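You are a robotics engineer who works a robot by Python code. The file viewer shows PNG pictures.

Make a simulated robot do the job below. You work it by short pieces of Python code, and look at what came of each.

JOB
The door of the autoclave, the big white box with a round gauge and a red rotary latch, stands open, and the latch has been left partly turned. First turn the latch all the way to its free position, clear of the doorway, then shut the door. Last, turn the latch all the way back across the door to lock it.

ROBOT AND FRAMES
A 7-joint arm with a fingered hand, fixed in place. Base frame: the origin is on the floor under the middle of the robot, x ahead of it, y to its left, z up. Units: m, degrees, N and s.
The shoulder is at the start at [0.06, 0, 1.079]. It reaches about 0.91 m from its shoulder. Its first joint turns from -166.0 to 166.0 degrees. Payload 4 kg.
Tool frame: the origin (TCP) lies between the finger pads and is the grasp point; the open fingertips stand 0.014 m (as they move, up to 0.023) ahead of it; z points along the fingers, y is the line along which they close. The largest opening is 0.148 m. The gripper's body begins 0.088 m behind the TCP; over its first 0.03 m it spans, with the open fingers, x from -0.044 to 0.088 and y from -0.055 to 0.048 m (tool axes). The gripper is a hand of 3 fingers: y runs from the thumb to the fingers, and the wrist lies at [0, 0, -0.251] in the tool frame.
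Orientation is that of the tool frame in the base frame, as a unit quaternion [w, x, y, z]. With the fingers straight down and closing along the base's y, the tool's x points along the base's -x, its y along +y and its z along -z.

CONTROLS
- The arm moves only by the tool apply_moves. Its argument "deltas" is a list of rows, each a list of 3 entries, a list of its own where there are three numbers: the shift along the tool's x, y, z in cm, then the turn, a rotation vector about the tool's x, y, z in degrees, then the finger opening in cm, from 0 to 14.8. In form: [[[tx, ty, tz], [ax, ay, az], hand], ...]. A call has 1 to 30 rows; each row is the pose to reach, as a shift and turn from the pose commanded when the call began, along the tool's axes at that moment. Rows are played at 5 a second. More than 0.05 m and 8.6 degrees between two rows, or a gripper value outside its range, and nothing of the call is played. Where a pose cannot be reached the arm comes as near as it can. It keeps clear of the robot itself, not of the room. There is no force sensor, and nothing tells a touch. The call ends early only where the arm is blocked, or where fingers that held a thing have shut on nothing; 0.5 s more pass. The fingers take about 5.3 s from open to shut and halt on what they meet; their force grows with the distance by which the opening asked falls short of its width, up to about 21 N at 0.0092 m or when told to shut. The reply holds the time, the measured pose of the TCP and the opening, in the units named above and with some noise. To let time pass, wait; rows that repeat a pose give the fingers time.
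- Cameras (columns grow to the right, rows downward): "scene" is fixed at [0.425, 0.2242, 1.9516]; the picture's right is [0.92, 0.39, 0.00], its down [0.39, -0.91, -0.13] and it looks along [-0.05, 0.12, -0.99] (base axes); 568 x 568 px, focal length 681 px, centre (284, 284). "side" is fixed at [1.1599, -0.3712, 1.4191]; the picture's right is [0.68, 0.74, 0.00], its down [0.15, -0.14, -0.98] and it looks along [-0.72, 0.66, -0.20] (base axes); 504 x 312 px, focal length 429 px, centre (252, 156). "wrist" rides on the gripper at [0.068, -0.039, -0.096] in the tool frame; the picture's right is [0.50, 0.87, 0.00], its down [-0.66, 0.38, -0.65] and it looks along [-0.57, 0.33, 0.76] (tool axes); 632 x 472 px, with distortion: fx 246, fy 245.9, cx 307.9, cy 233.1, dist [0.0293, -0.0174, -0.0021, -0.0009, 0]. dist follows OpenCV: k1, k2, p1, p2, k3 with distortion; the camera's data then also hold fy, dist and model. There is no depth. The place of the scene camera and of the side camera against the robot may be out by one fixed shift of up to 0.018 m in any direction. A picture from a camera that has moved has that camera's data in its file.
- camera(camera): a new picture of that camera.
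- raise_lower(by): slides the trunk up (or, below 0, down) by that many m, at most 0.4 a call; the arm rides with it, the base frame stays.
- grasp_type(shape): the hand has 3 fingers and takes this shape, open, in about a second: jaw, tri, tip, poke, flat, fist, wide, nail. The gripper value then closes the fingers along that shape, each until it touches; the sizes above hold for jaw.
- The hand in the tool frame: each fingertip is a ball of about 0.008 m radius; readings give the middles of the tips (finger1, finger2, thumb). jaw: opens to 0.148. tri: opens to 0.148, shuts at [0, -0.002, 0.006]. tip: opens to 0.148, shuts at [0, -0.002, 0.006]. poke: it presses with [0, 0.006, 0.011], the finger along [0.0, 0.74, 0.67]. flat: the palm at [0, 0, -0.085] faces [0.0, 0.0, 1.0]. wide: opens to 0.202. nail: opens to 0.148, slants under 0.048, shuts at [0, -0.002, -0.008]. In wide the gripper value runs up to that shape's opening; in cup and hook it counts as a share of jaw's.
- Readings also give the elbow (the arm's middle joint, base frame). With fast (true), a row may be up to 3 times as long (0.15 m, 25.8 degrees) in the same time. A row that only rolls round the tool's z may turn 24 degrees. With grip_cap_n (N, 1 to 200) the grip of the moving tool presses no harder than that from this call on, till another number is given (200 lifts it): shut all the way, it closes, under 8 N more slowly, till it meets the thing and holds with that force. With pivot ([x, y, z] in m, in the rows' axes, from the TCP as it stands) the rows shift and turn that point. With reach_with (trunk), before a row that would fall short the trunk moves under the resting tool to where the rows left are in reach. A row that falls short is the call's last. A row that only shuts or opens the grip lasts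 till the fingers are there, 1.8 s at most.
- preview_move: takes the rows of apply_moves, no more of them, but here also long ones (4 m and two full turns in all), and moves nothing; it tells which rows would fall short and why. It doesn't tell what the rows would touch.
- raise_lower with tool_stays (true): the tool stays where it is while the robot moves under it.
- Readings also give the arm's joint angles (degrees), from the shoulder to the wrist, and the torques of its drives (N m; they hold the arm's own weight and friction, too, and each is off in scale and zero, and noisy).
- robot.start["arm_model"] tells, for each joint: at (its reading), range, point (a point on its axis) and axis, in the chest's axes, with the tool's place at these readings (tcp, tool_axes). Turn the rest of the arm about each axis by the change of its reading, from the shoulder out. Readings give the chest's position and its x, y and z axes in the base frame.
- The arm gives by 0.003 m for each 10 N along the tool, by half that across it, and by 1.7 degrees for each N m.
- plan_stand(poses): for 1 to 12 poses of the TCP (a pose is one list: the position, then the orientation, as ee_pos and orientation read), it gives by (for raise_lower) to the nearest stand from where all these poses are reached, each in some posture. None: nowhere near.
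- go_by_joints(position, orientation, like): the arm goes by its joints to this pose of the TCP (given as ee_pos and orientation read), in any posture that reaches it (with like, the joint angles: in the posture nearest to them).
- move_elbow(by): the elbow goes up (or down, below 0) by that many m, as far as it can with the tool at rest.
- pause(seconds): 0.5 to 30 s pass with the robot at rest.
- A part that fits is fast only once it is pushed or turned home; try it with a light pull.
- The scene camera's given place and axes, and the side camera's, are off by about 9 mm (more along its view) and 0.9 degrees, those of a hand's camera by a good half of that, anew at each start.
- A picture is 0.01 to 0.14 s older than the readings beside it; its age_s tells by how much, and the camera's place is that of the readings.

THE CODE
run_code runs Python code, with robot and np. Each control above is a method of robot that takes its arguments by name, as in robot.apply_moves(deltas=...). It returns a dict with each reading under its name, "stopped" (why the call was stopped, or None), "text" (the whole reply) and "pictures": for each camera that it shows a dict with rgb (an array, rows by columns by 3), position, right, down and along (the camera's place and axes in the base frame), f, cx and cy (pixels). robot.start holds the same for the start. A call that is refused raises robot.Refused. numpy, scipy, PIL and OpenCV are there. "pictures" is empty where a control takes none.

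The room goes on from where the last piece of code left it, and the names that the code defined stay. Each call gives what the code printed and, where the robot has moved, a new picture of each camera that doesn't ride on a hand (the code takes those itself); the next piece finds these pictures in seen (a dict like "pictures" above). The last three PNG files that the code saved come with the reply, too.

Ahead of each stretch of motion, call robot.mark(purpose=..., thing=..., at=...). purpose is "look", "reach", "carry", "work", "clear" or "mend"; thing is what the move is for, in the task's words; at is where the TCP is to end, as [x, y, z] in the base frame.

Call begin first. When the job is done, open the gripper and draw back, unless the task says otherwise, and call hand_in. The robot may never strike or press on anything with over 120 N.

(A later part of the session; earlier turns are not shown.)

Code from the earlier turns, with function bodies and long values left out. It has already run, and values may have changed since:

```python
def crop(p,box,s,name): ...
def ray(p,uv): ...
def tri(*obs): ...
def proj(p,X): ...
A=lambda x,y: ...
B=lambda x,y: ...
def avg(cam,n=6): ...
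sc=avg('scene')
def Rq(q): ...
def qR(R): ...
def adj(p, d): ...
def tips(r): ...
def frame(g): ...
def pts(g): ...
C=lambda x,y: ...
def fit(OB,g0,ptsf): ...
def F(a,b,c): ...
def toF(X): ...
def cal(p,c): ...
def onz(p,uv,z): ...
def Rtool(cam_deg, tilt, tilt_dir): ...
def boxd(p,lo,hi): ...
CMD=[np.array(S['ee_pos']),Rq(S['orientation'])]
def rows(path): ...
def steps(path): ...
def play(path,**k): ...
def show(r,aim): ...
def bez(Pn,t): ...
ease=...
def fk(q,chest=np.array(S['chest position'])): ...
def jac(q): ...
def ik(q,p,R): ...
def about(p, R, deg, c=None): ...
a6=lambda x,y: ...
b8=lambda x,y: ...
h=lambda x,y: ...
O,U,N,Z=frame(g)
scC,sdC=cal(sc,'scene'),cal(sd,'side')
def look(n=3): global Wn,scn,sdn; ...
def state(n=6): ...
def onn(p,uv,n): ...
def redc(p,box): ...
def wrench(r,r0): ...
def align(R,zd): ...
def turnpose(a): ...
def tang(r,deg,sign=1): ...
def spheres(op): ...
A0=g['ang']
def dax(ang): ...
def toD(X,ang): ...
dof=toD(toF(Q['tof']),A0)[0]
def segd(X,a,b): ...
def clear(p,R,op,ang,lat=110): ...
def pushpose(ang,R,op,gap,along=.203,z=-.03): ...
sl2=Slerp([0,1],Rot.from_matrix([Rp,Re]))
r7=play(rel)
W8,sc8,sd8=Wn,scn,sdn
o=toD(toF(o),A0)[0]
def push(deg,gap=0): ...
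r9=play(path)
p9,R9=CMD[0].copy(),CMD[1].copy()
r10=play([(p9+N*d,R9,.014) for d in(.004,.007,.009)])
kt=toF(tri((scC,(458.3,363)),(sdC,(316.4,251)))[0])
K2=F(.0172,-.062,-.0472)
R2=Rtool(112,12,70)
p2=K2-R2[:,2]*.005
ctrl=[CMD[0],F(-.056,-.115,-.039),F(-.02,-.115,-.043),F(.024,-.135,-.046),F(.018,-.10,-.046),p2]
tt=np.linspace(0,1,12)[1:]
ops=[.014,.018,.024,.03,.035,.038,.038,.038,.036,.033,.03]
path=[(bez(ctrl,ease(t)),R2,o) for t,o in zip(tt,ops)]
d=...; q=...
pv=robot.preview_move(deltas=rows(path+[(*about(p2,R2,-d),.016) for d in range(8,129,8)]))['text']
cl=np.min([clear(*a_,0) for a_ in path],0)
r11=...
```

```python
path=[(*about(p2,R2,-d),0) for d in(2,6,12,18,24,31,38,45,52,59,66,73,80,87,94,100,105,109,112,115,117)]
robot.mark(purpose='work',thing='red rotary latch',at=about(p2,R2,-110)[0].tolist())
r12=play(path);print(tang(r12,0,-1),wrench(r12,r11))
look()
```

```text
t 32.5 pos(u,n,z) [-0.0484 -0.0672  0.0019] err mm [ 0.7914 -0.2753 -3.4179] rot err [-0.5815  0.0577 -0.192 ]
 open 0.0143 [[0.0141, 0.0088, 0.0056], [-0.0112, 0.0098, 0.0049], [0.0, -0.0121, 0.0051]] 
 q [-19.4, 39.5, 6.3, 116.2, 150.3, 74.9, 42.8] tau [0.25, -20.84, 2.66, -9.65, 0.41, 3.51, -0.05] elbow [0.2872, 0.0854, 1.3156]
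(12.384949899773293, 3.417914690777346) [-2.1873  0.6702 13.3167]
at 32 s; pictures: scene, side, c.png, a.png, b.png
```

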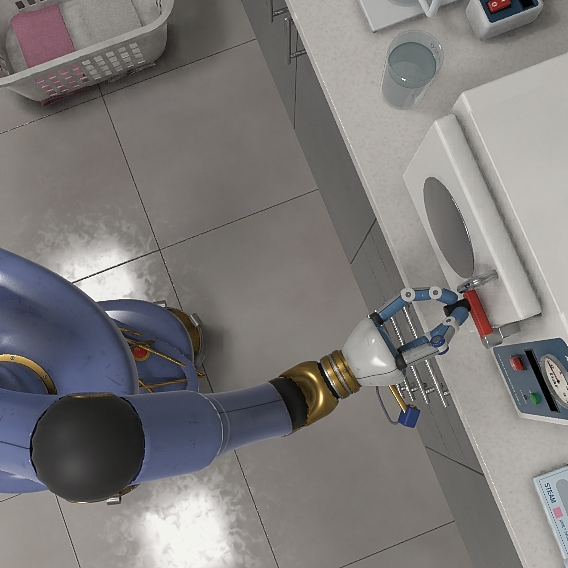

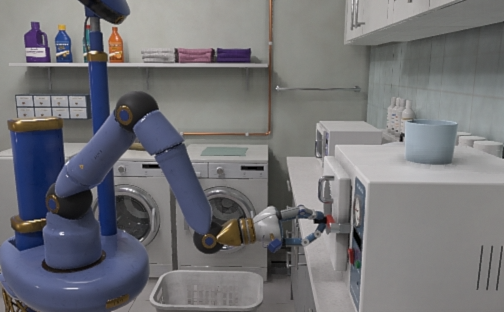

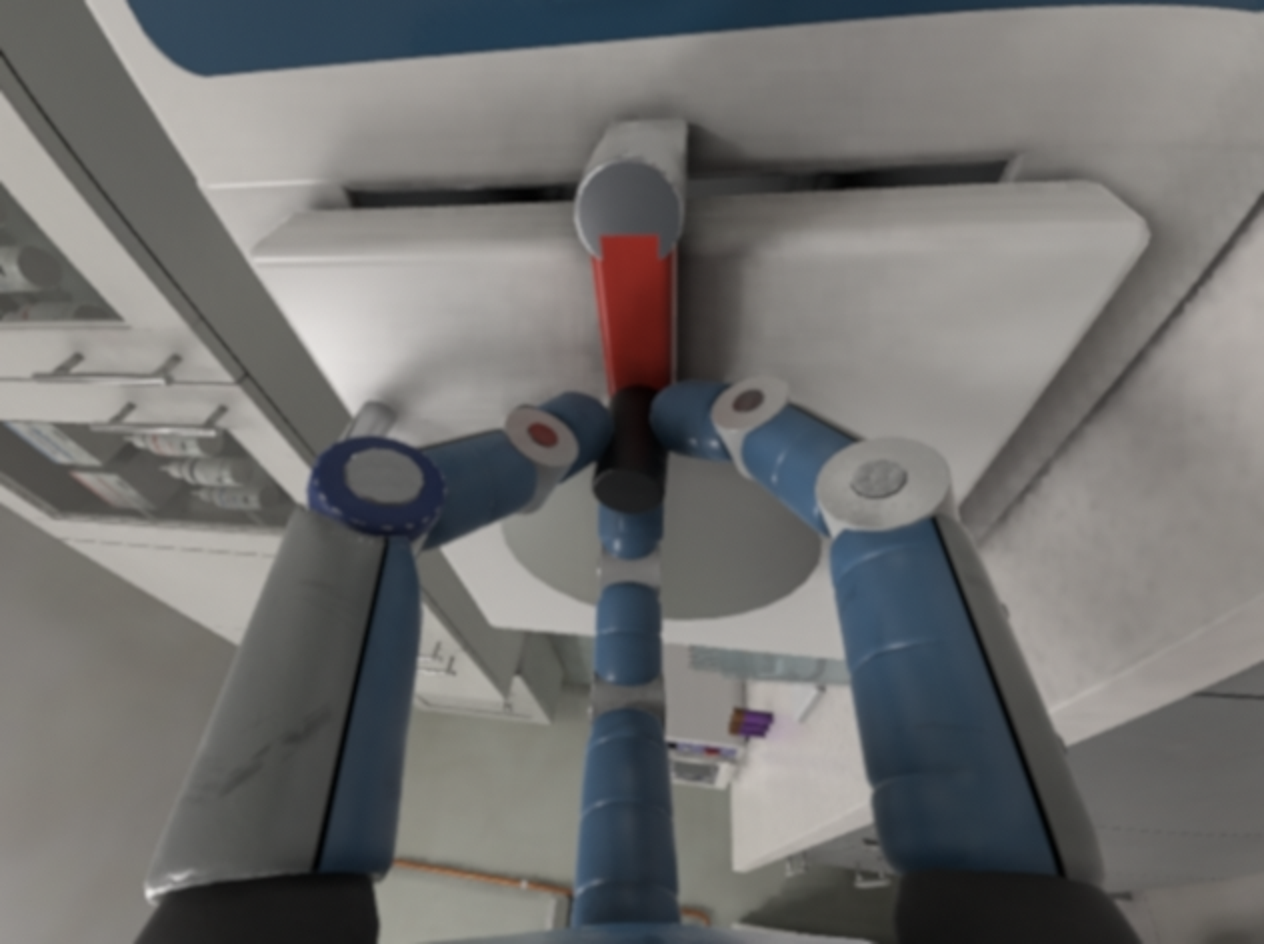

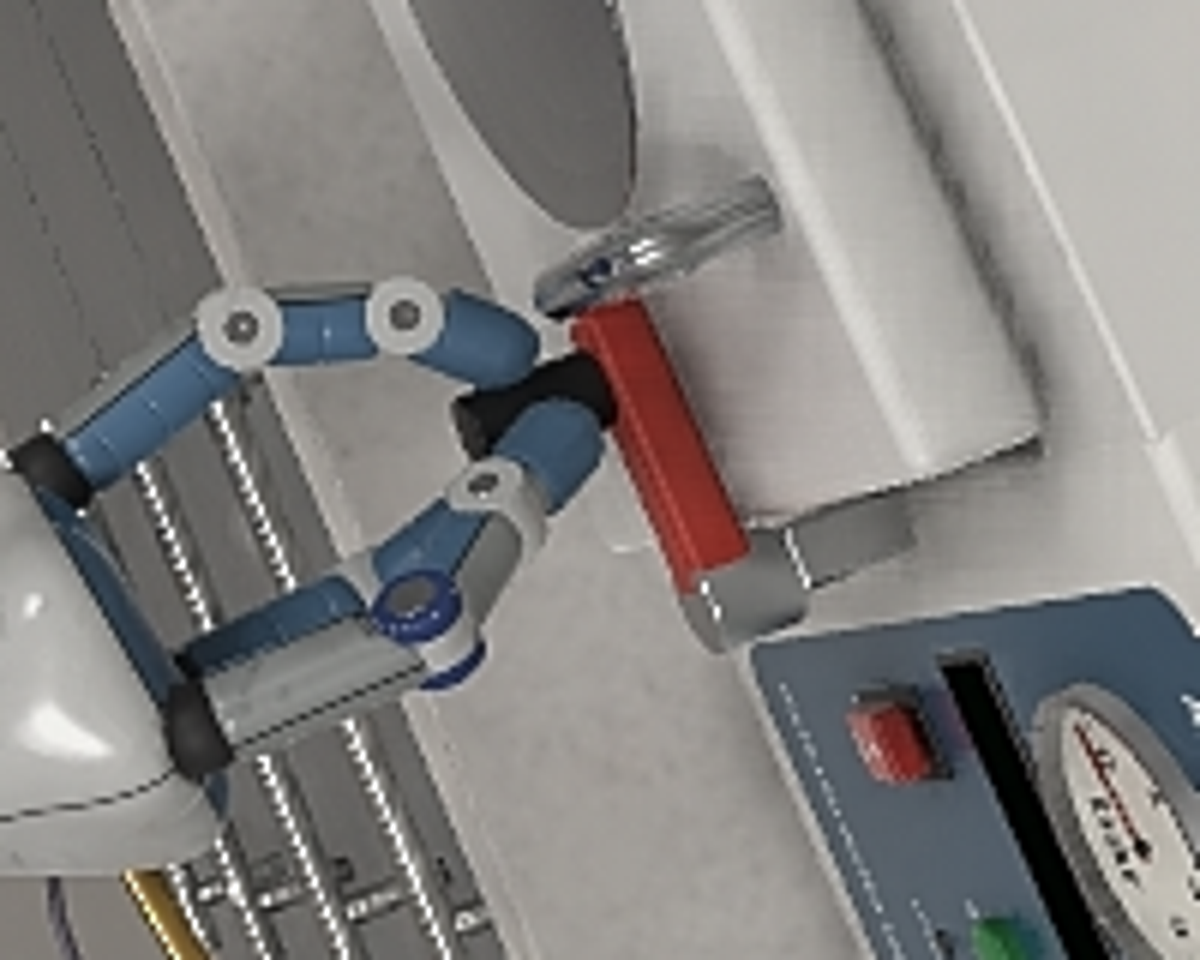

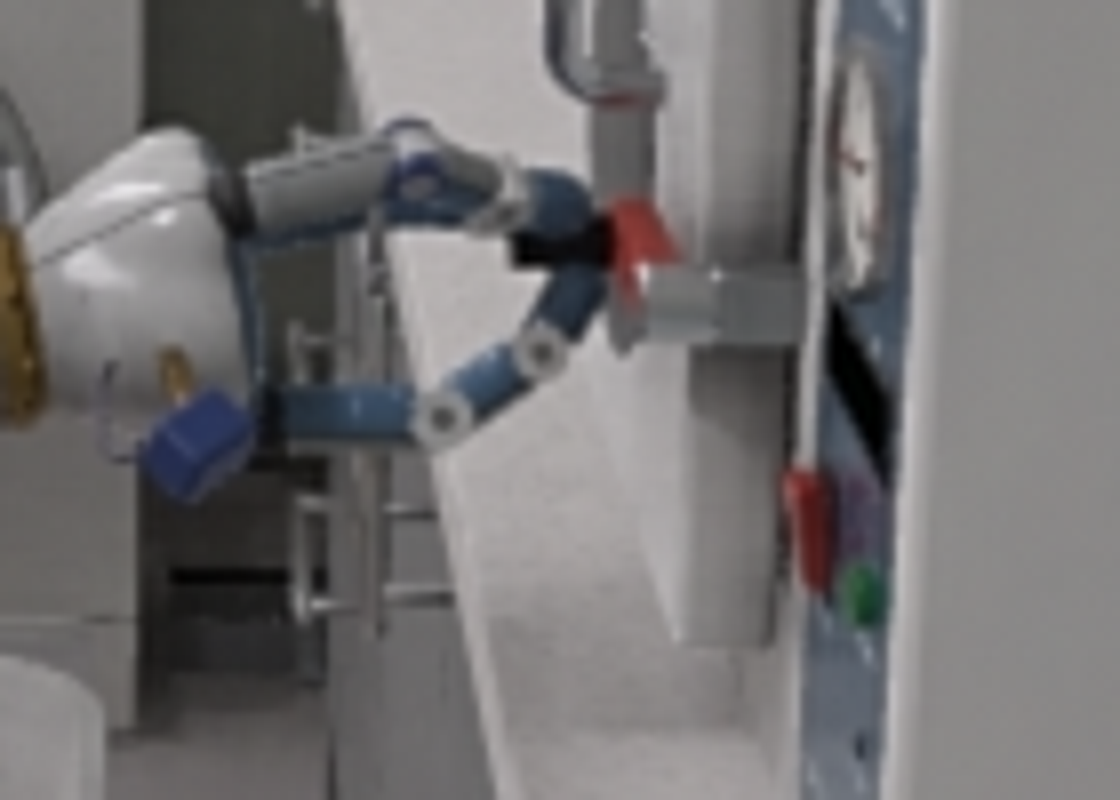

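```python
W12,sc12,sd12=Wn,scn,sdn
kk,hh=onn(cal(W12,'wrist'),h(627,489),-.0763),onn(cal(W12,'wrist'),h(629,213),-.0458)
print('latch angle',np.degrees(np.arctan2(-(kk-hh)[2],-(kk-hh)[0])))
pr,Rr=about(p2,R2,-112.5)
path=[(pr,Rr,.02),(pr,Rr,.034)]+[(pr-N*d+U*d*d*2.5,Rr,o) for d,o in((.008,.039),(.022,.045),(.04,.051),(.06,.057),(.08,.063),(.098,.069),(.112,.075),(.12,.08))]
print(np.array([clear(*a_,0,0) for a_ in path]).round(3))
pv=robot.preview_move(deltas=rows(path))['text'];print(pv);assert pv.startswith('every')
robot.mark(purpose='clear',thing='red rotary latch',at=path[-1][0].tolist())
r13=play(path)
look()
print(redc(sd12,(322,210,340,232)),redc(sdn,(322,210,340,232)),redc(sc12,(460,285,498,340)),redc(scn,(460,285,498,340)))
print('switch',redc(sc,(506,352,528,375)),redc(scn,(506,352,528,375)))
```

```text
latch angle -0.7243516091701976
[[ 0.02   0.016  0.05   0.078  0.027 -0.001]
 [ 0.018  0.017  0.049  0.075  0.026  0.006]
 [ 0.026  0.018  0.057  0.075  0.029  0.008]
 [ 0.039  0.024  0.07   0.077  0.037  0.012]
 [ 0.057  0.038  0.087  0.083  0.048  0.024]
 [ 0.076  0.056  0.107  0.092  0.064  0.042]
 [ 0.096  0.075  0.126  0.099  0.081  0.062]
 [ 0.113  0.093  0.144  0.108  0.097  0.08 ]
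 [ 0.127  0.107  0.157  0.115  0.11   0.094]
 [ 0.136  0.115  0.165  0.119  0.118  0.102]]
every row is in reach
fingertips at the last pose, as now bent (base frame): [[0.533, 0.262, 1.059], [0.514, 0.273, 1.07], [0.529, 0.259, 1.083]]
t 35.6 pos(u,n,z) [-0.0136 -0.1864  0.0041] err mm [-0.2199  0.4582  2.6552] rot err [-0.1173  0.3752 -0.0668]
 open 0.0788 [[0.0412, 0.024, 0.0056], [-0.0409, 0.024, 0.0061], [-0.0001, -0.0466, 0.0065]] 
 q [-11.8, 31.9, -1.0, 134.5, 138.0, 88.3, 39.7] tau [0.78, -11.43, -0.1, -4.11, 0.18, 0.93, -0.05] elbow [0.2655, 0.0399, 1.3494]
[329.6822 220.0543] [329.5777 220.0478] [478.6212 314.6189] [478.4385 314.7338]
switch [516.8847 364.3258] [516.9147 364.2875]
at 36 s; pictures: scene, side, c.png, a.png, b.png
```

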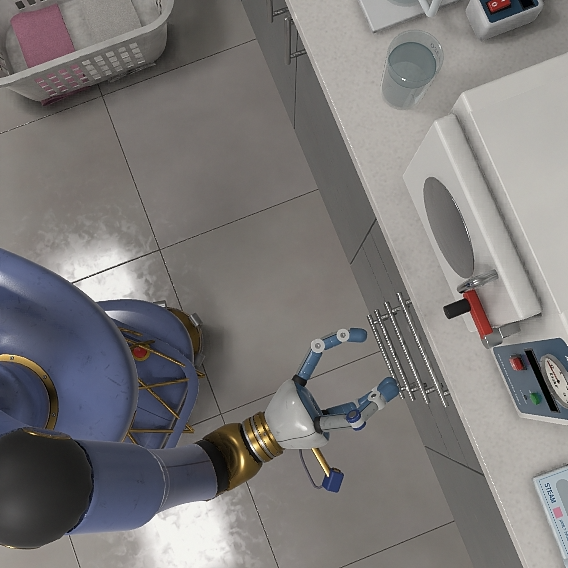

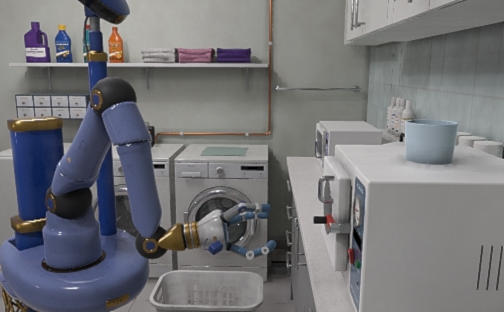

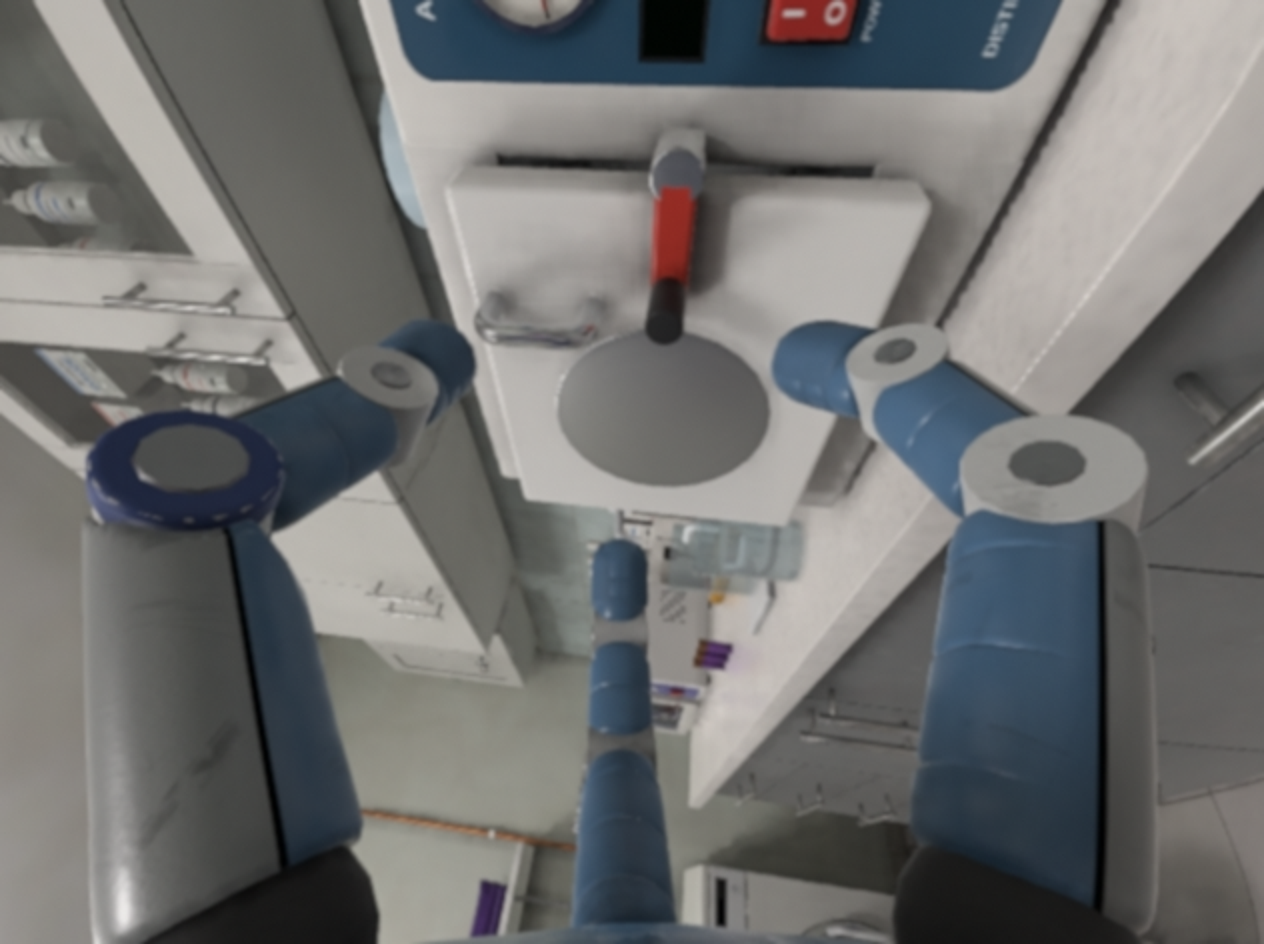

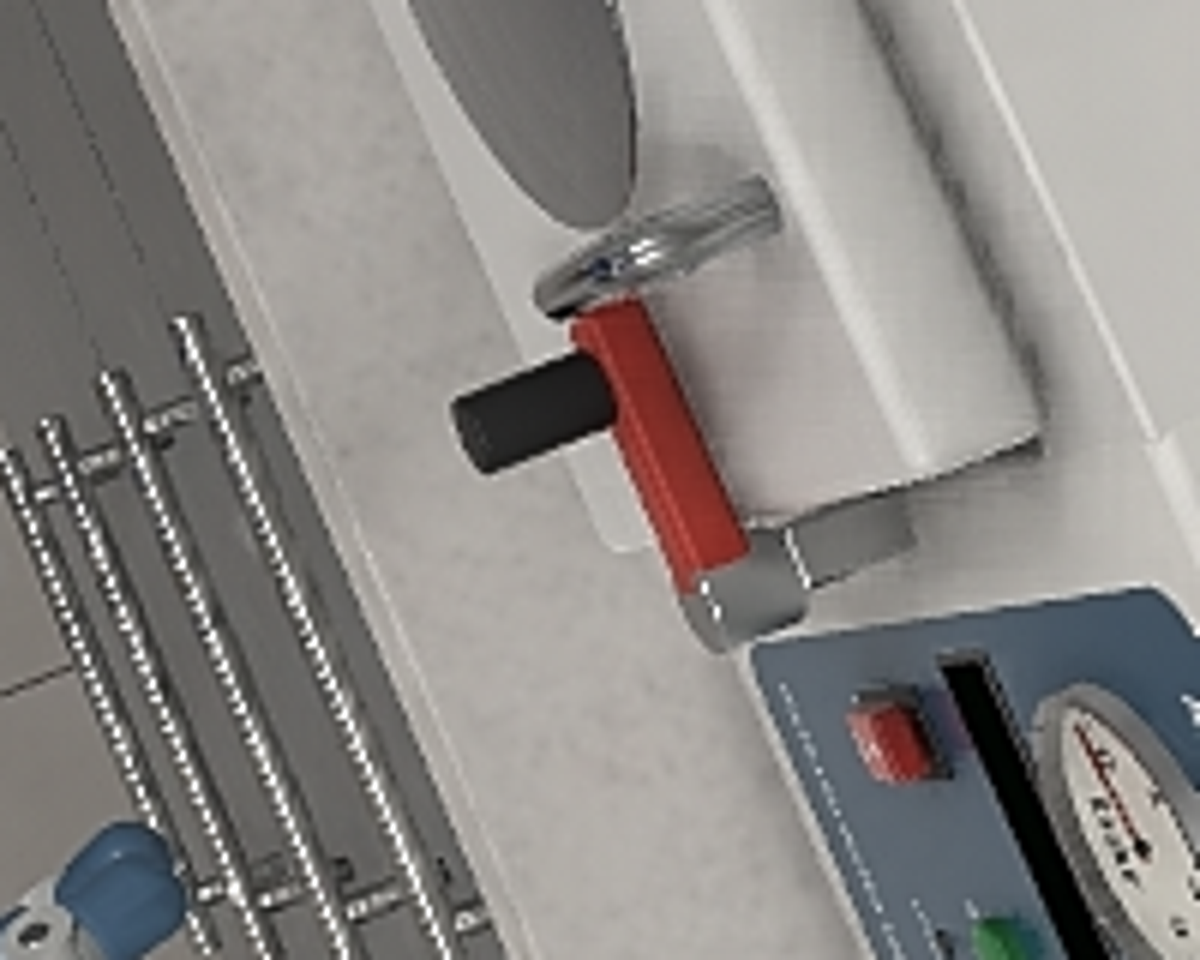

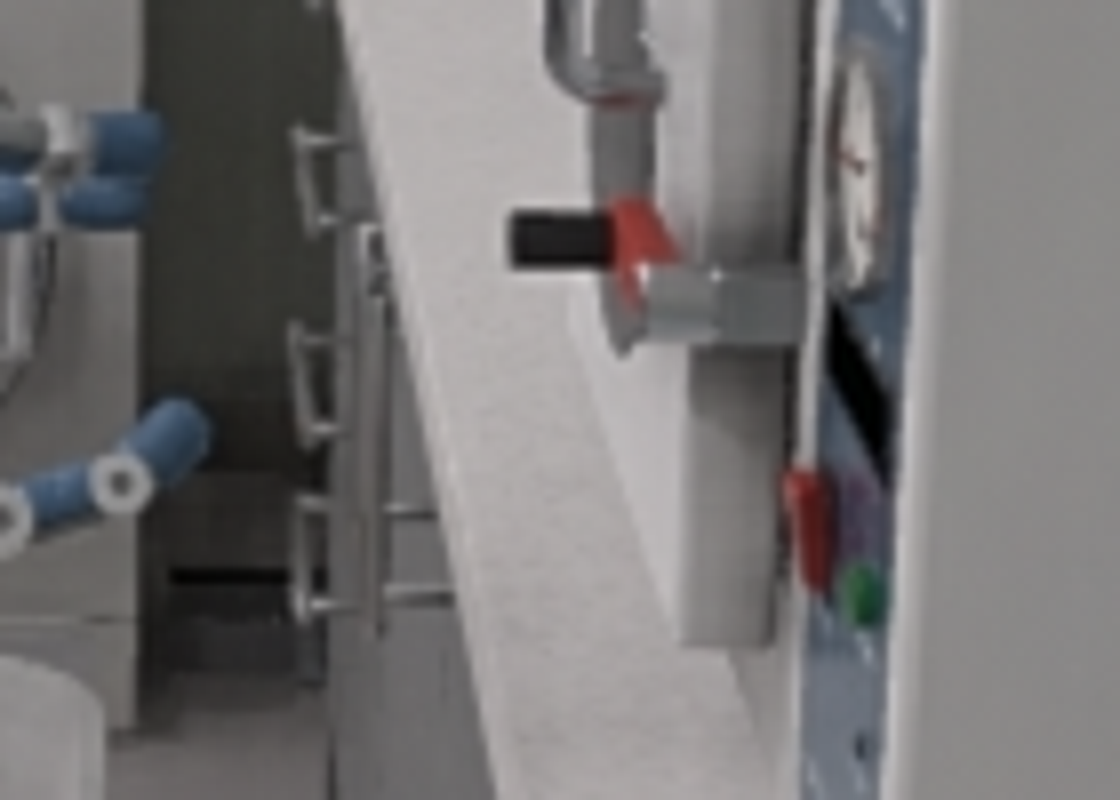

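Request:
hand_in()

```text
Handed in.
```

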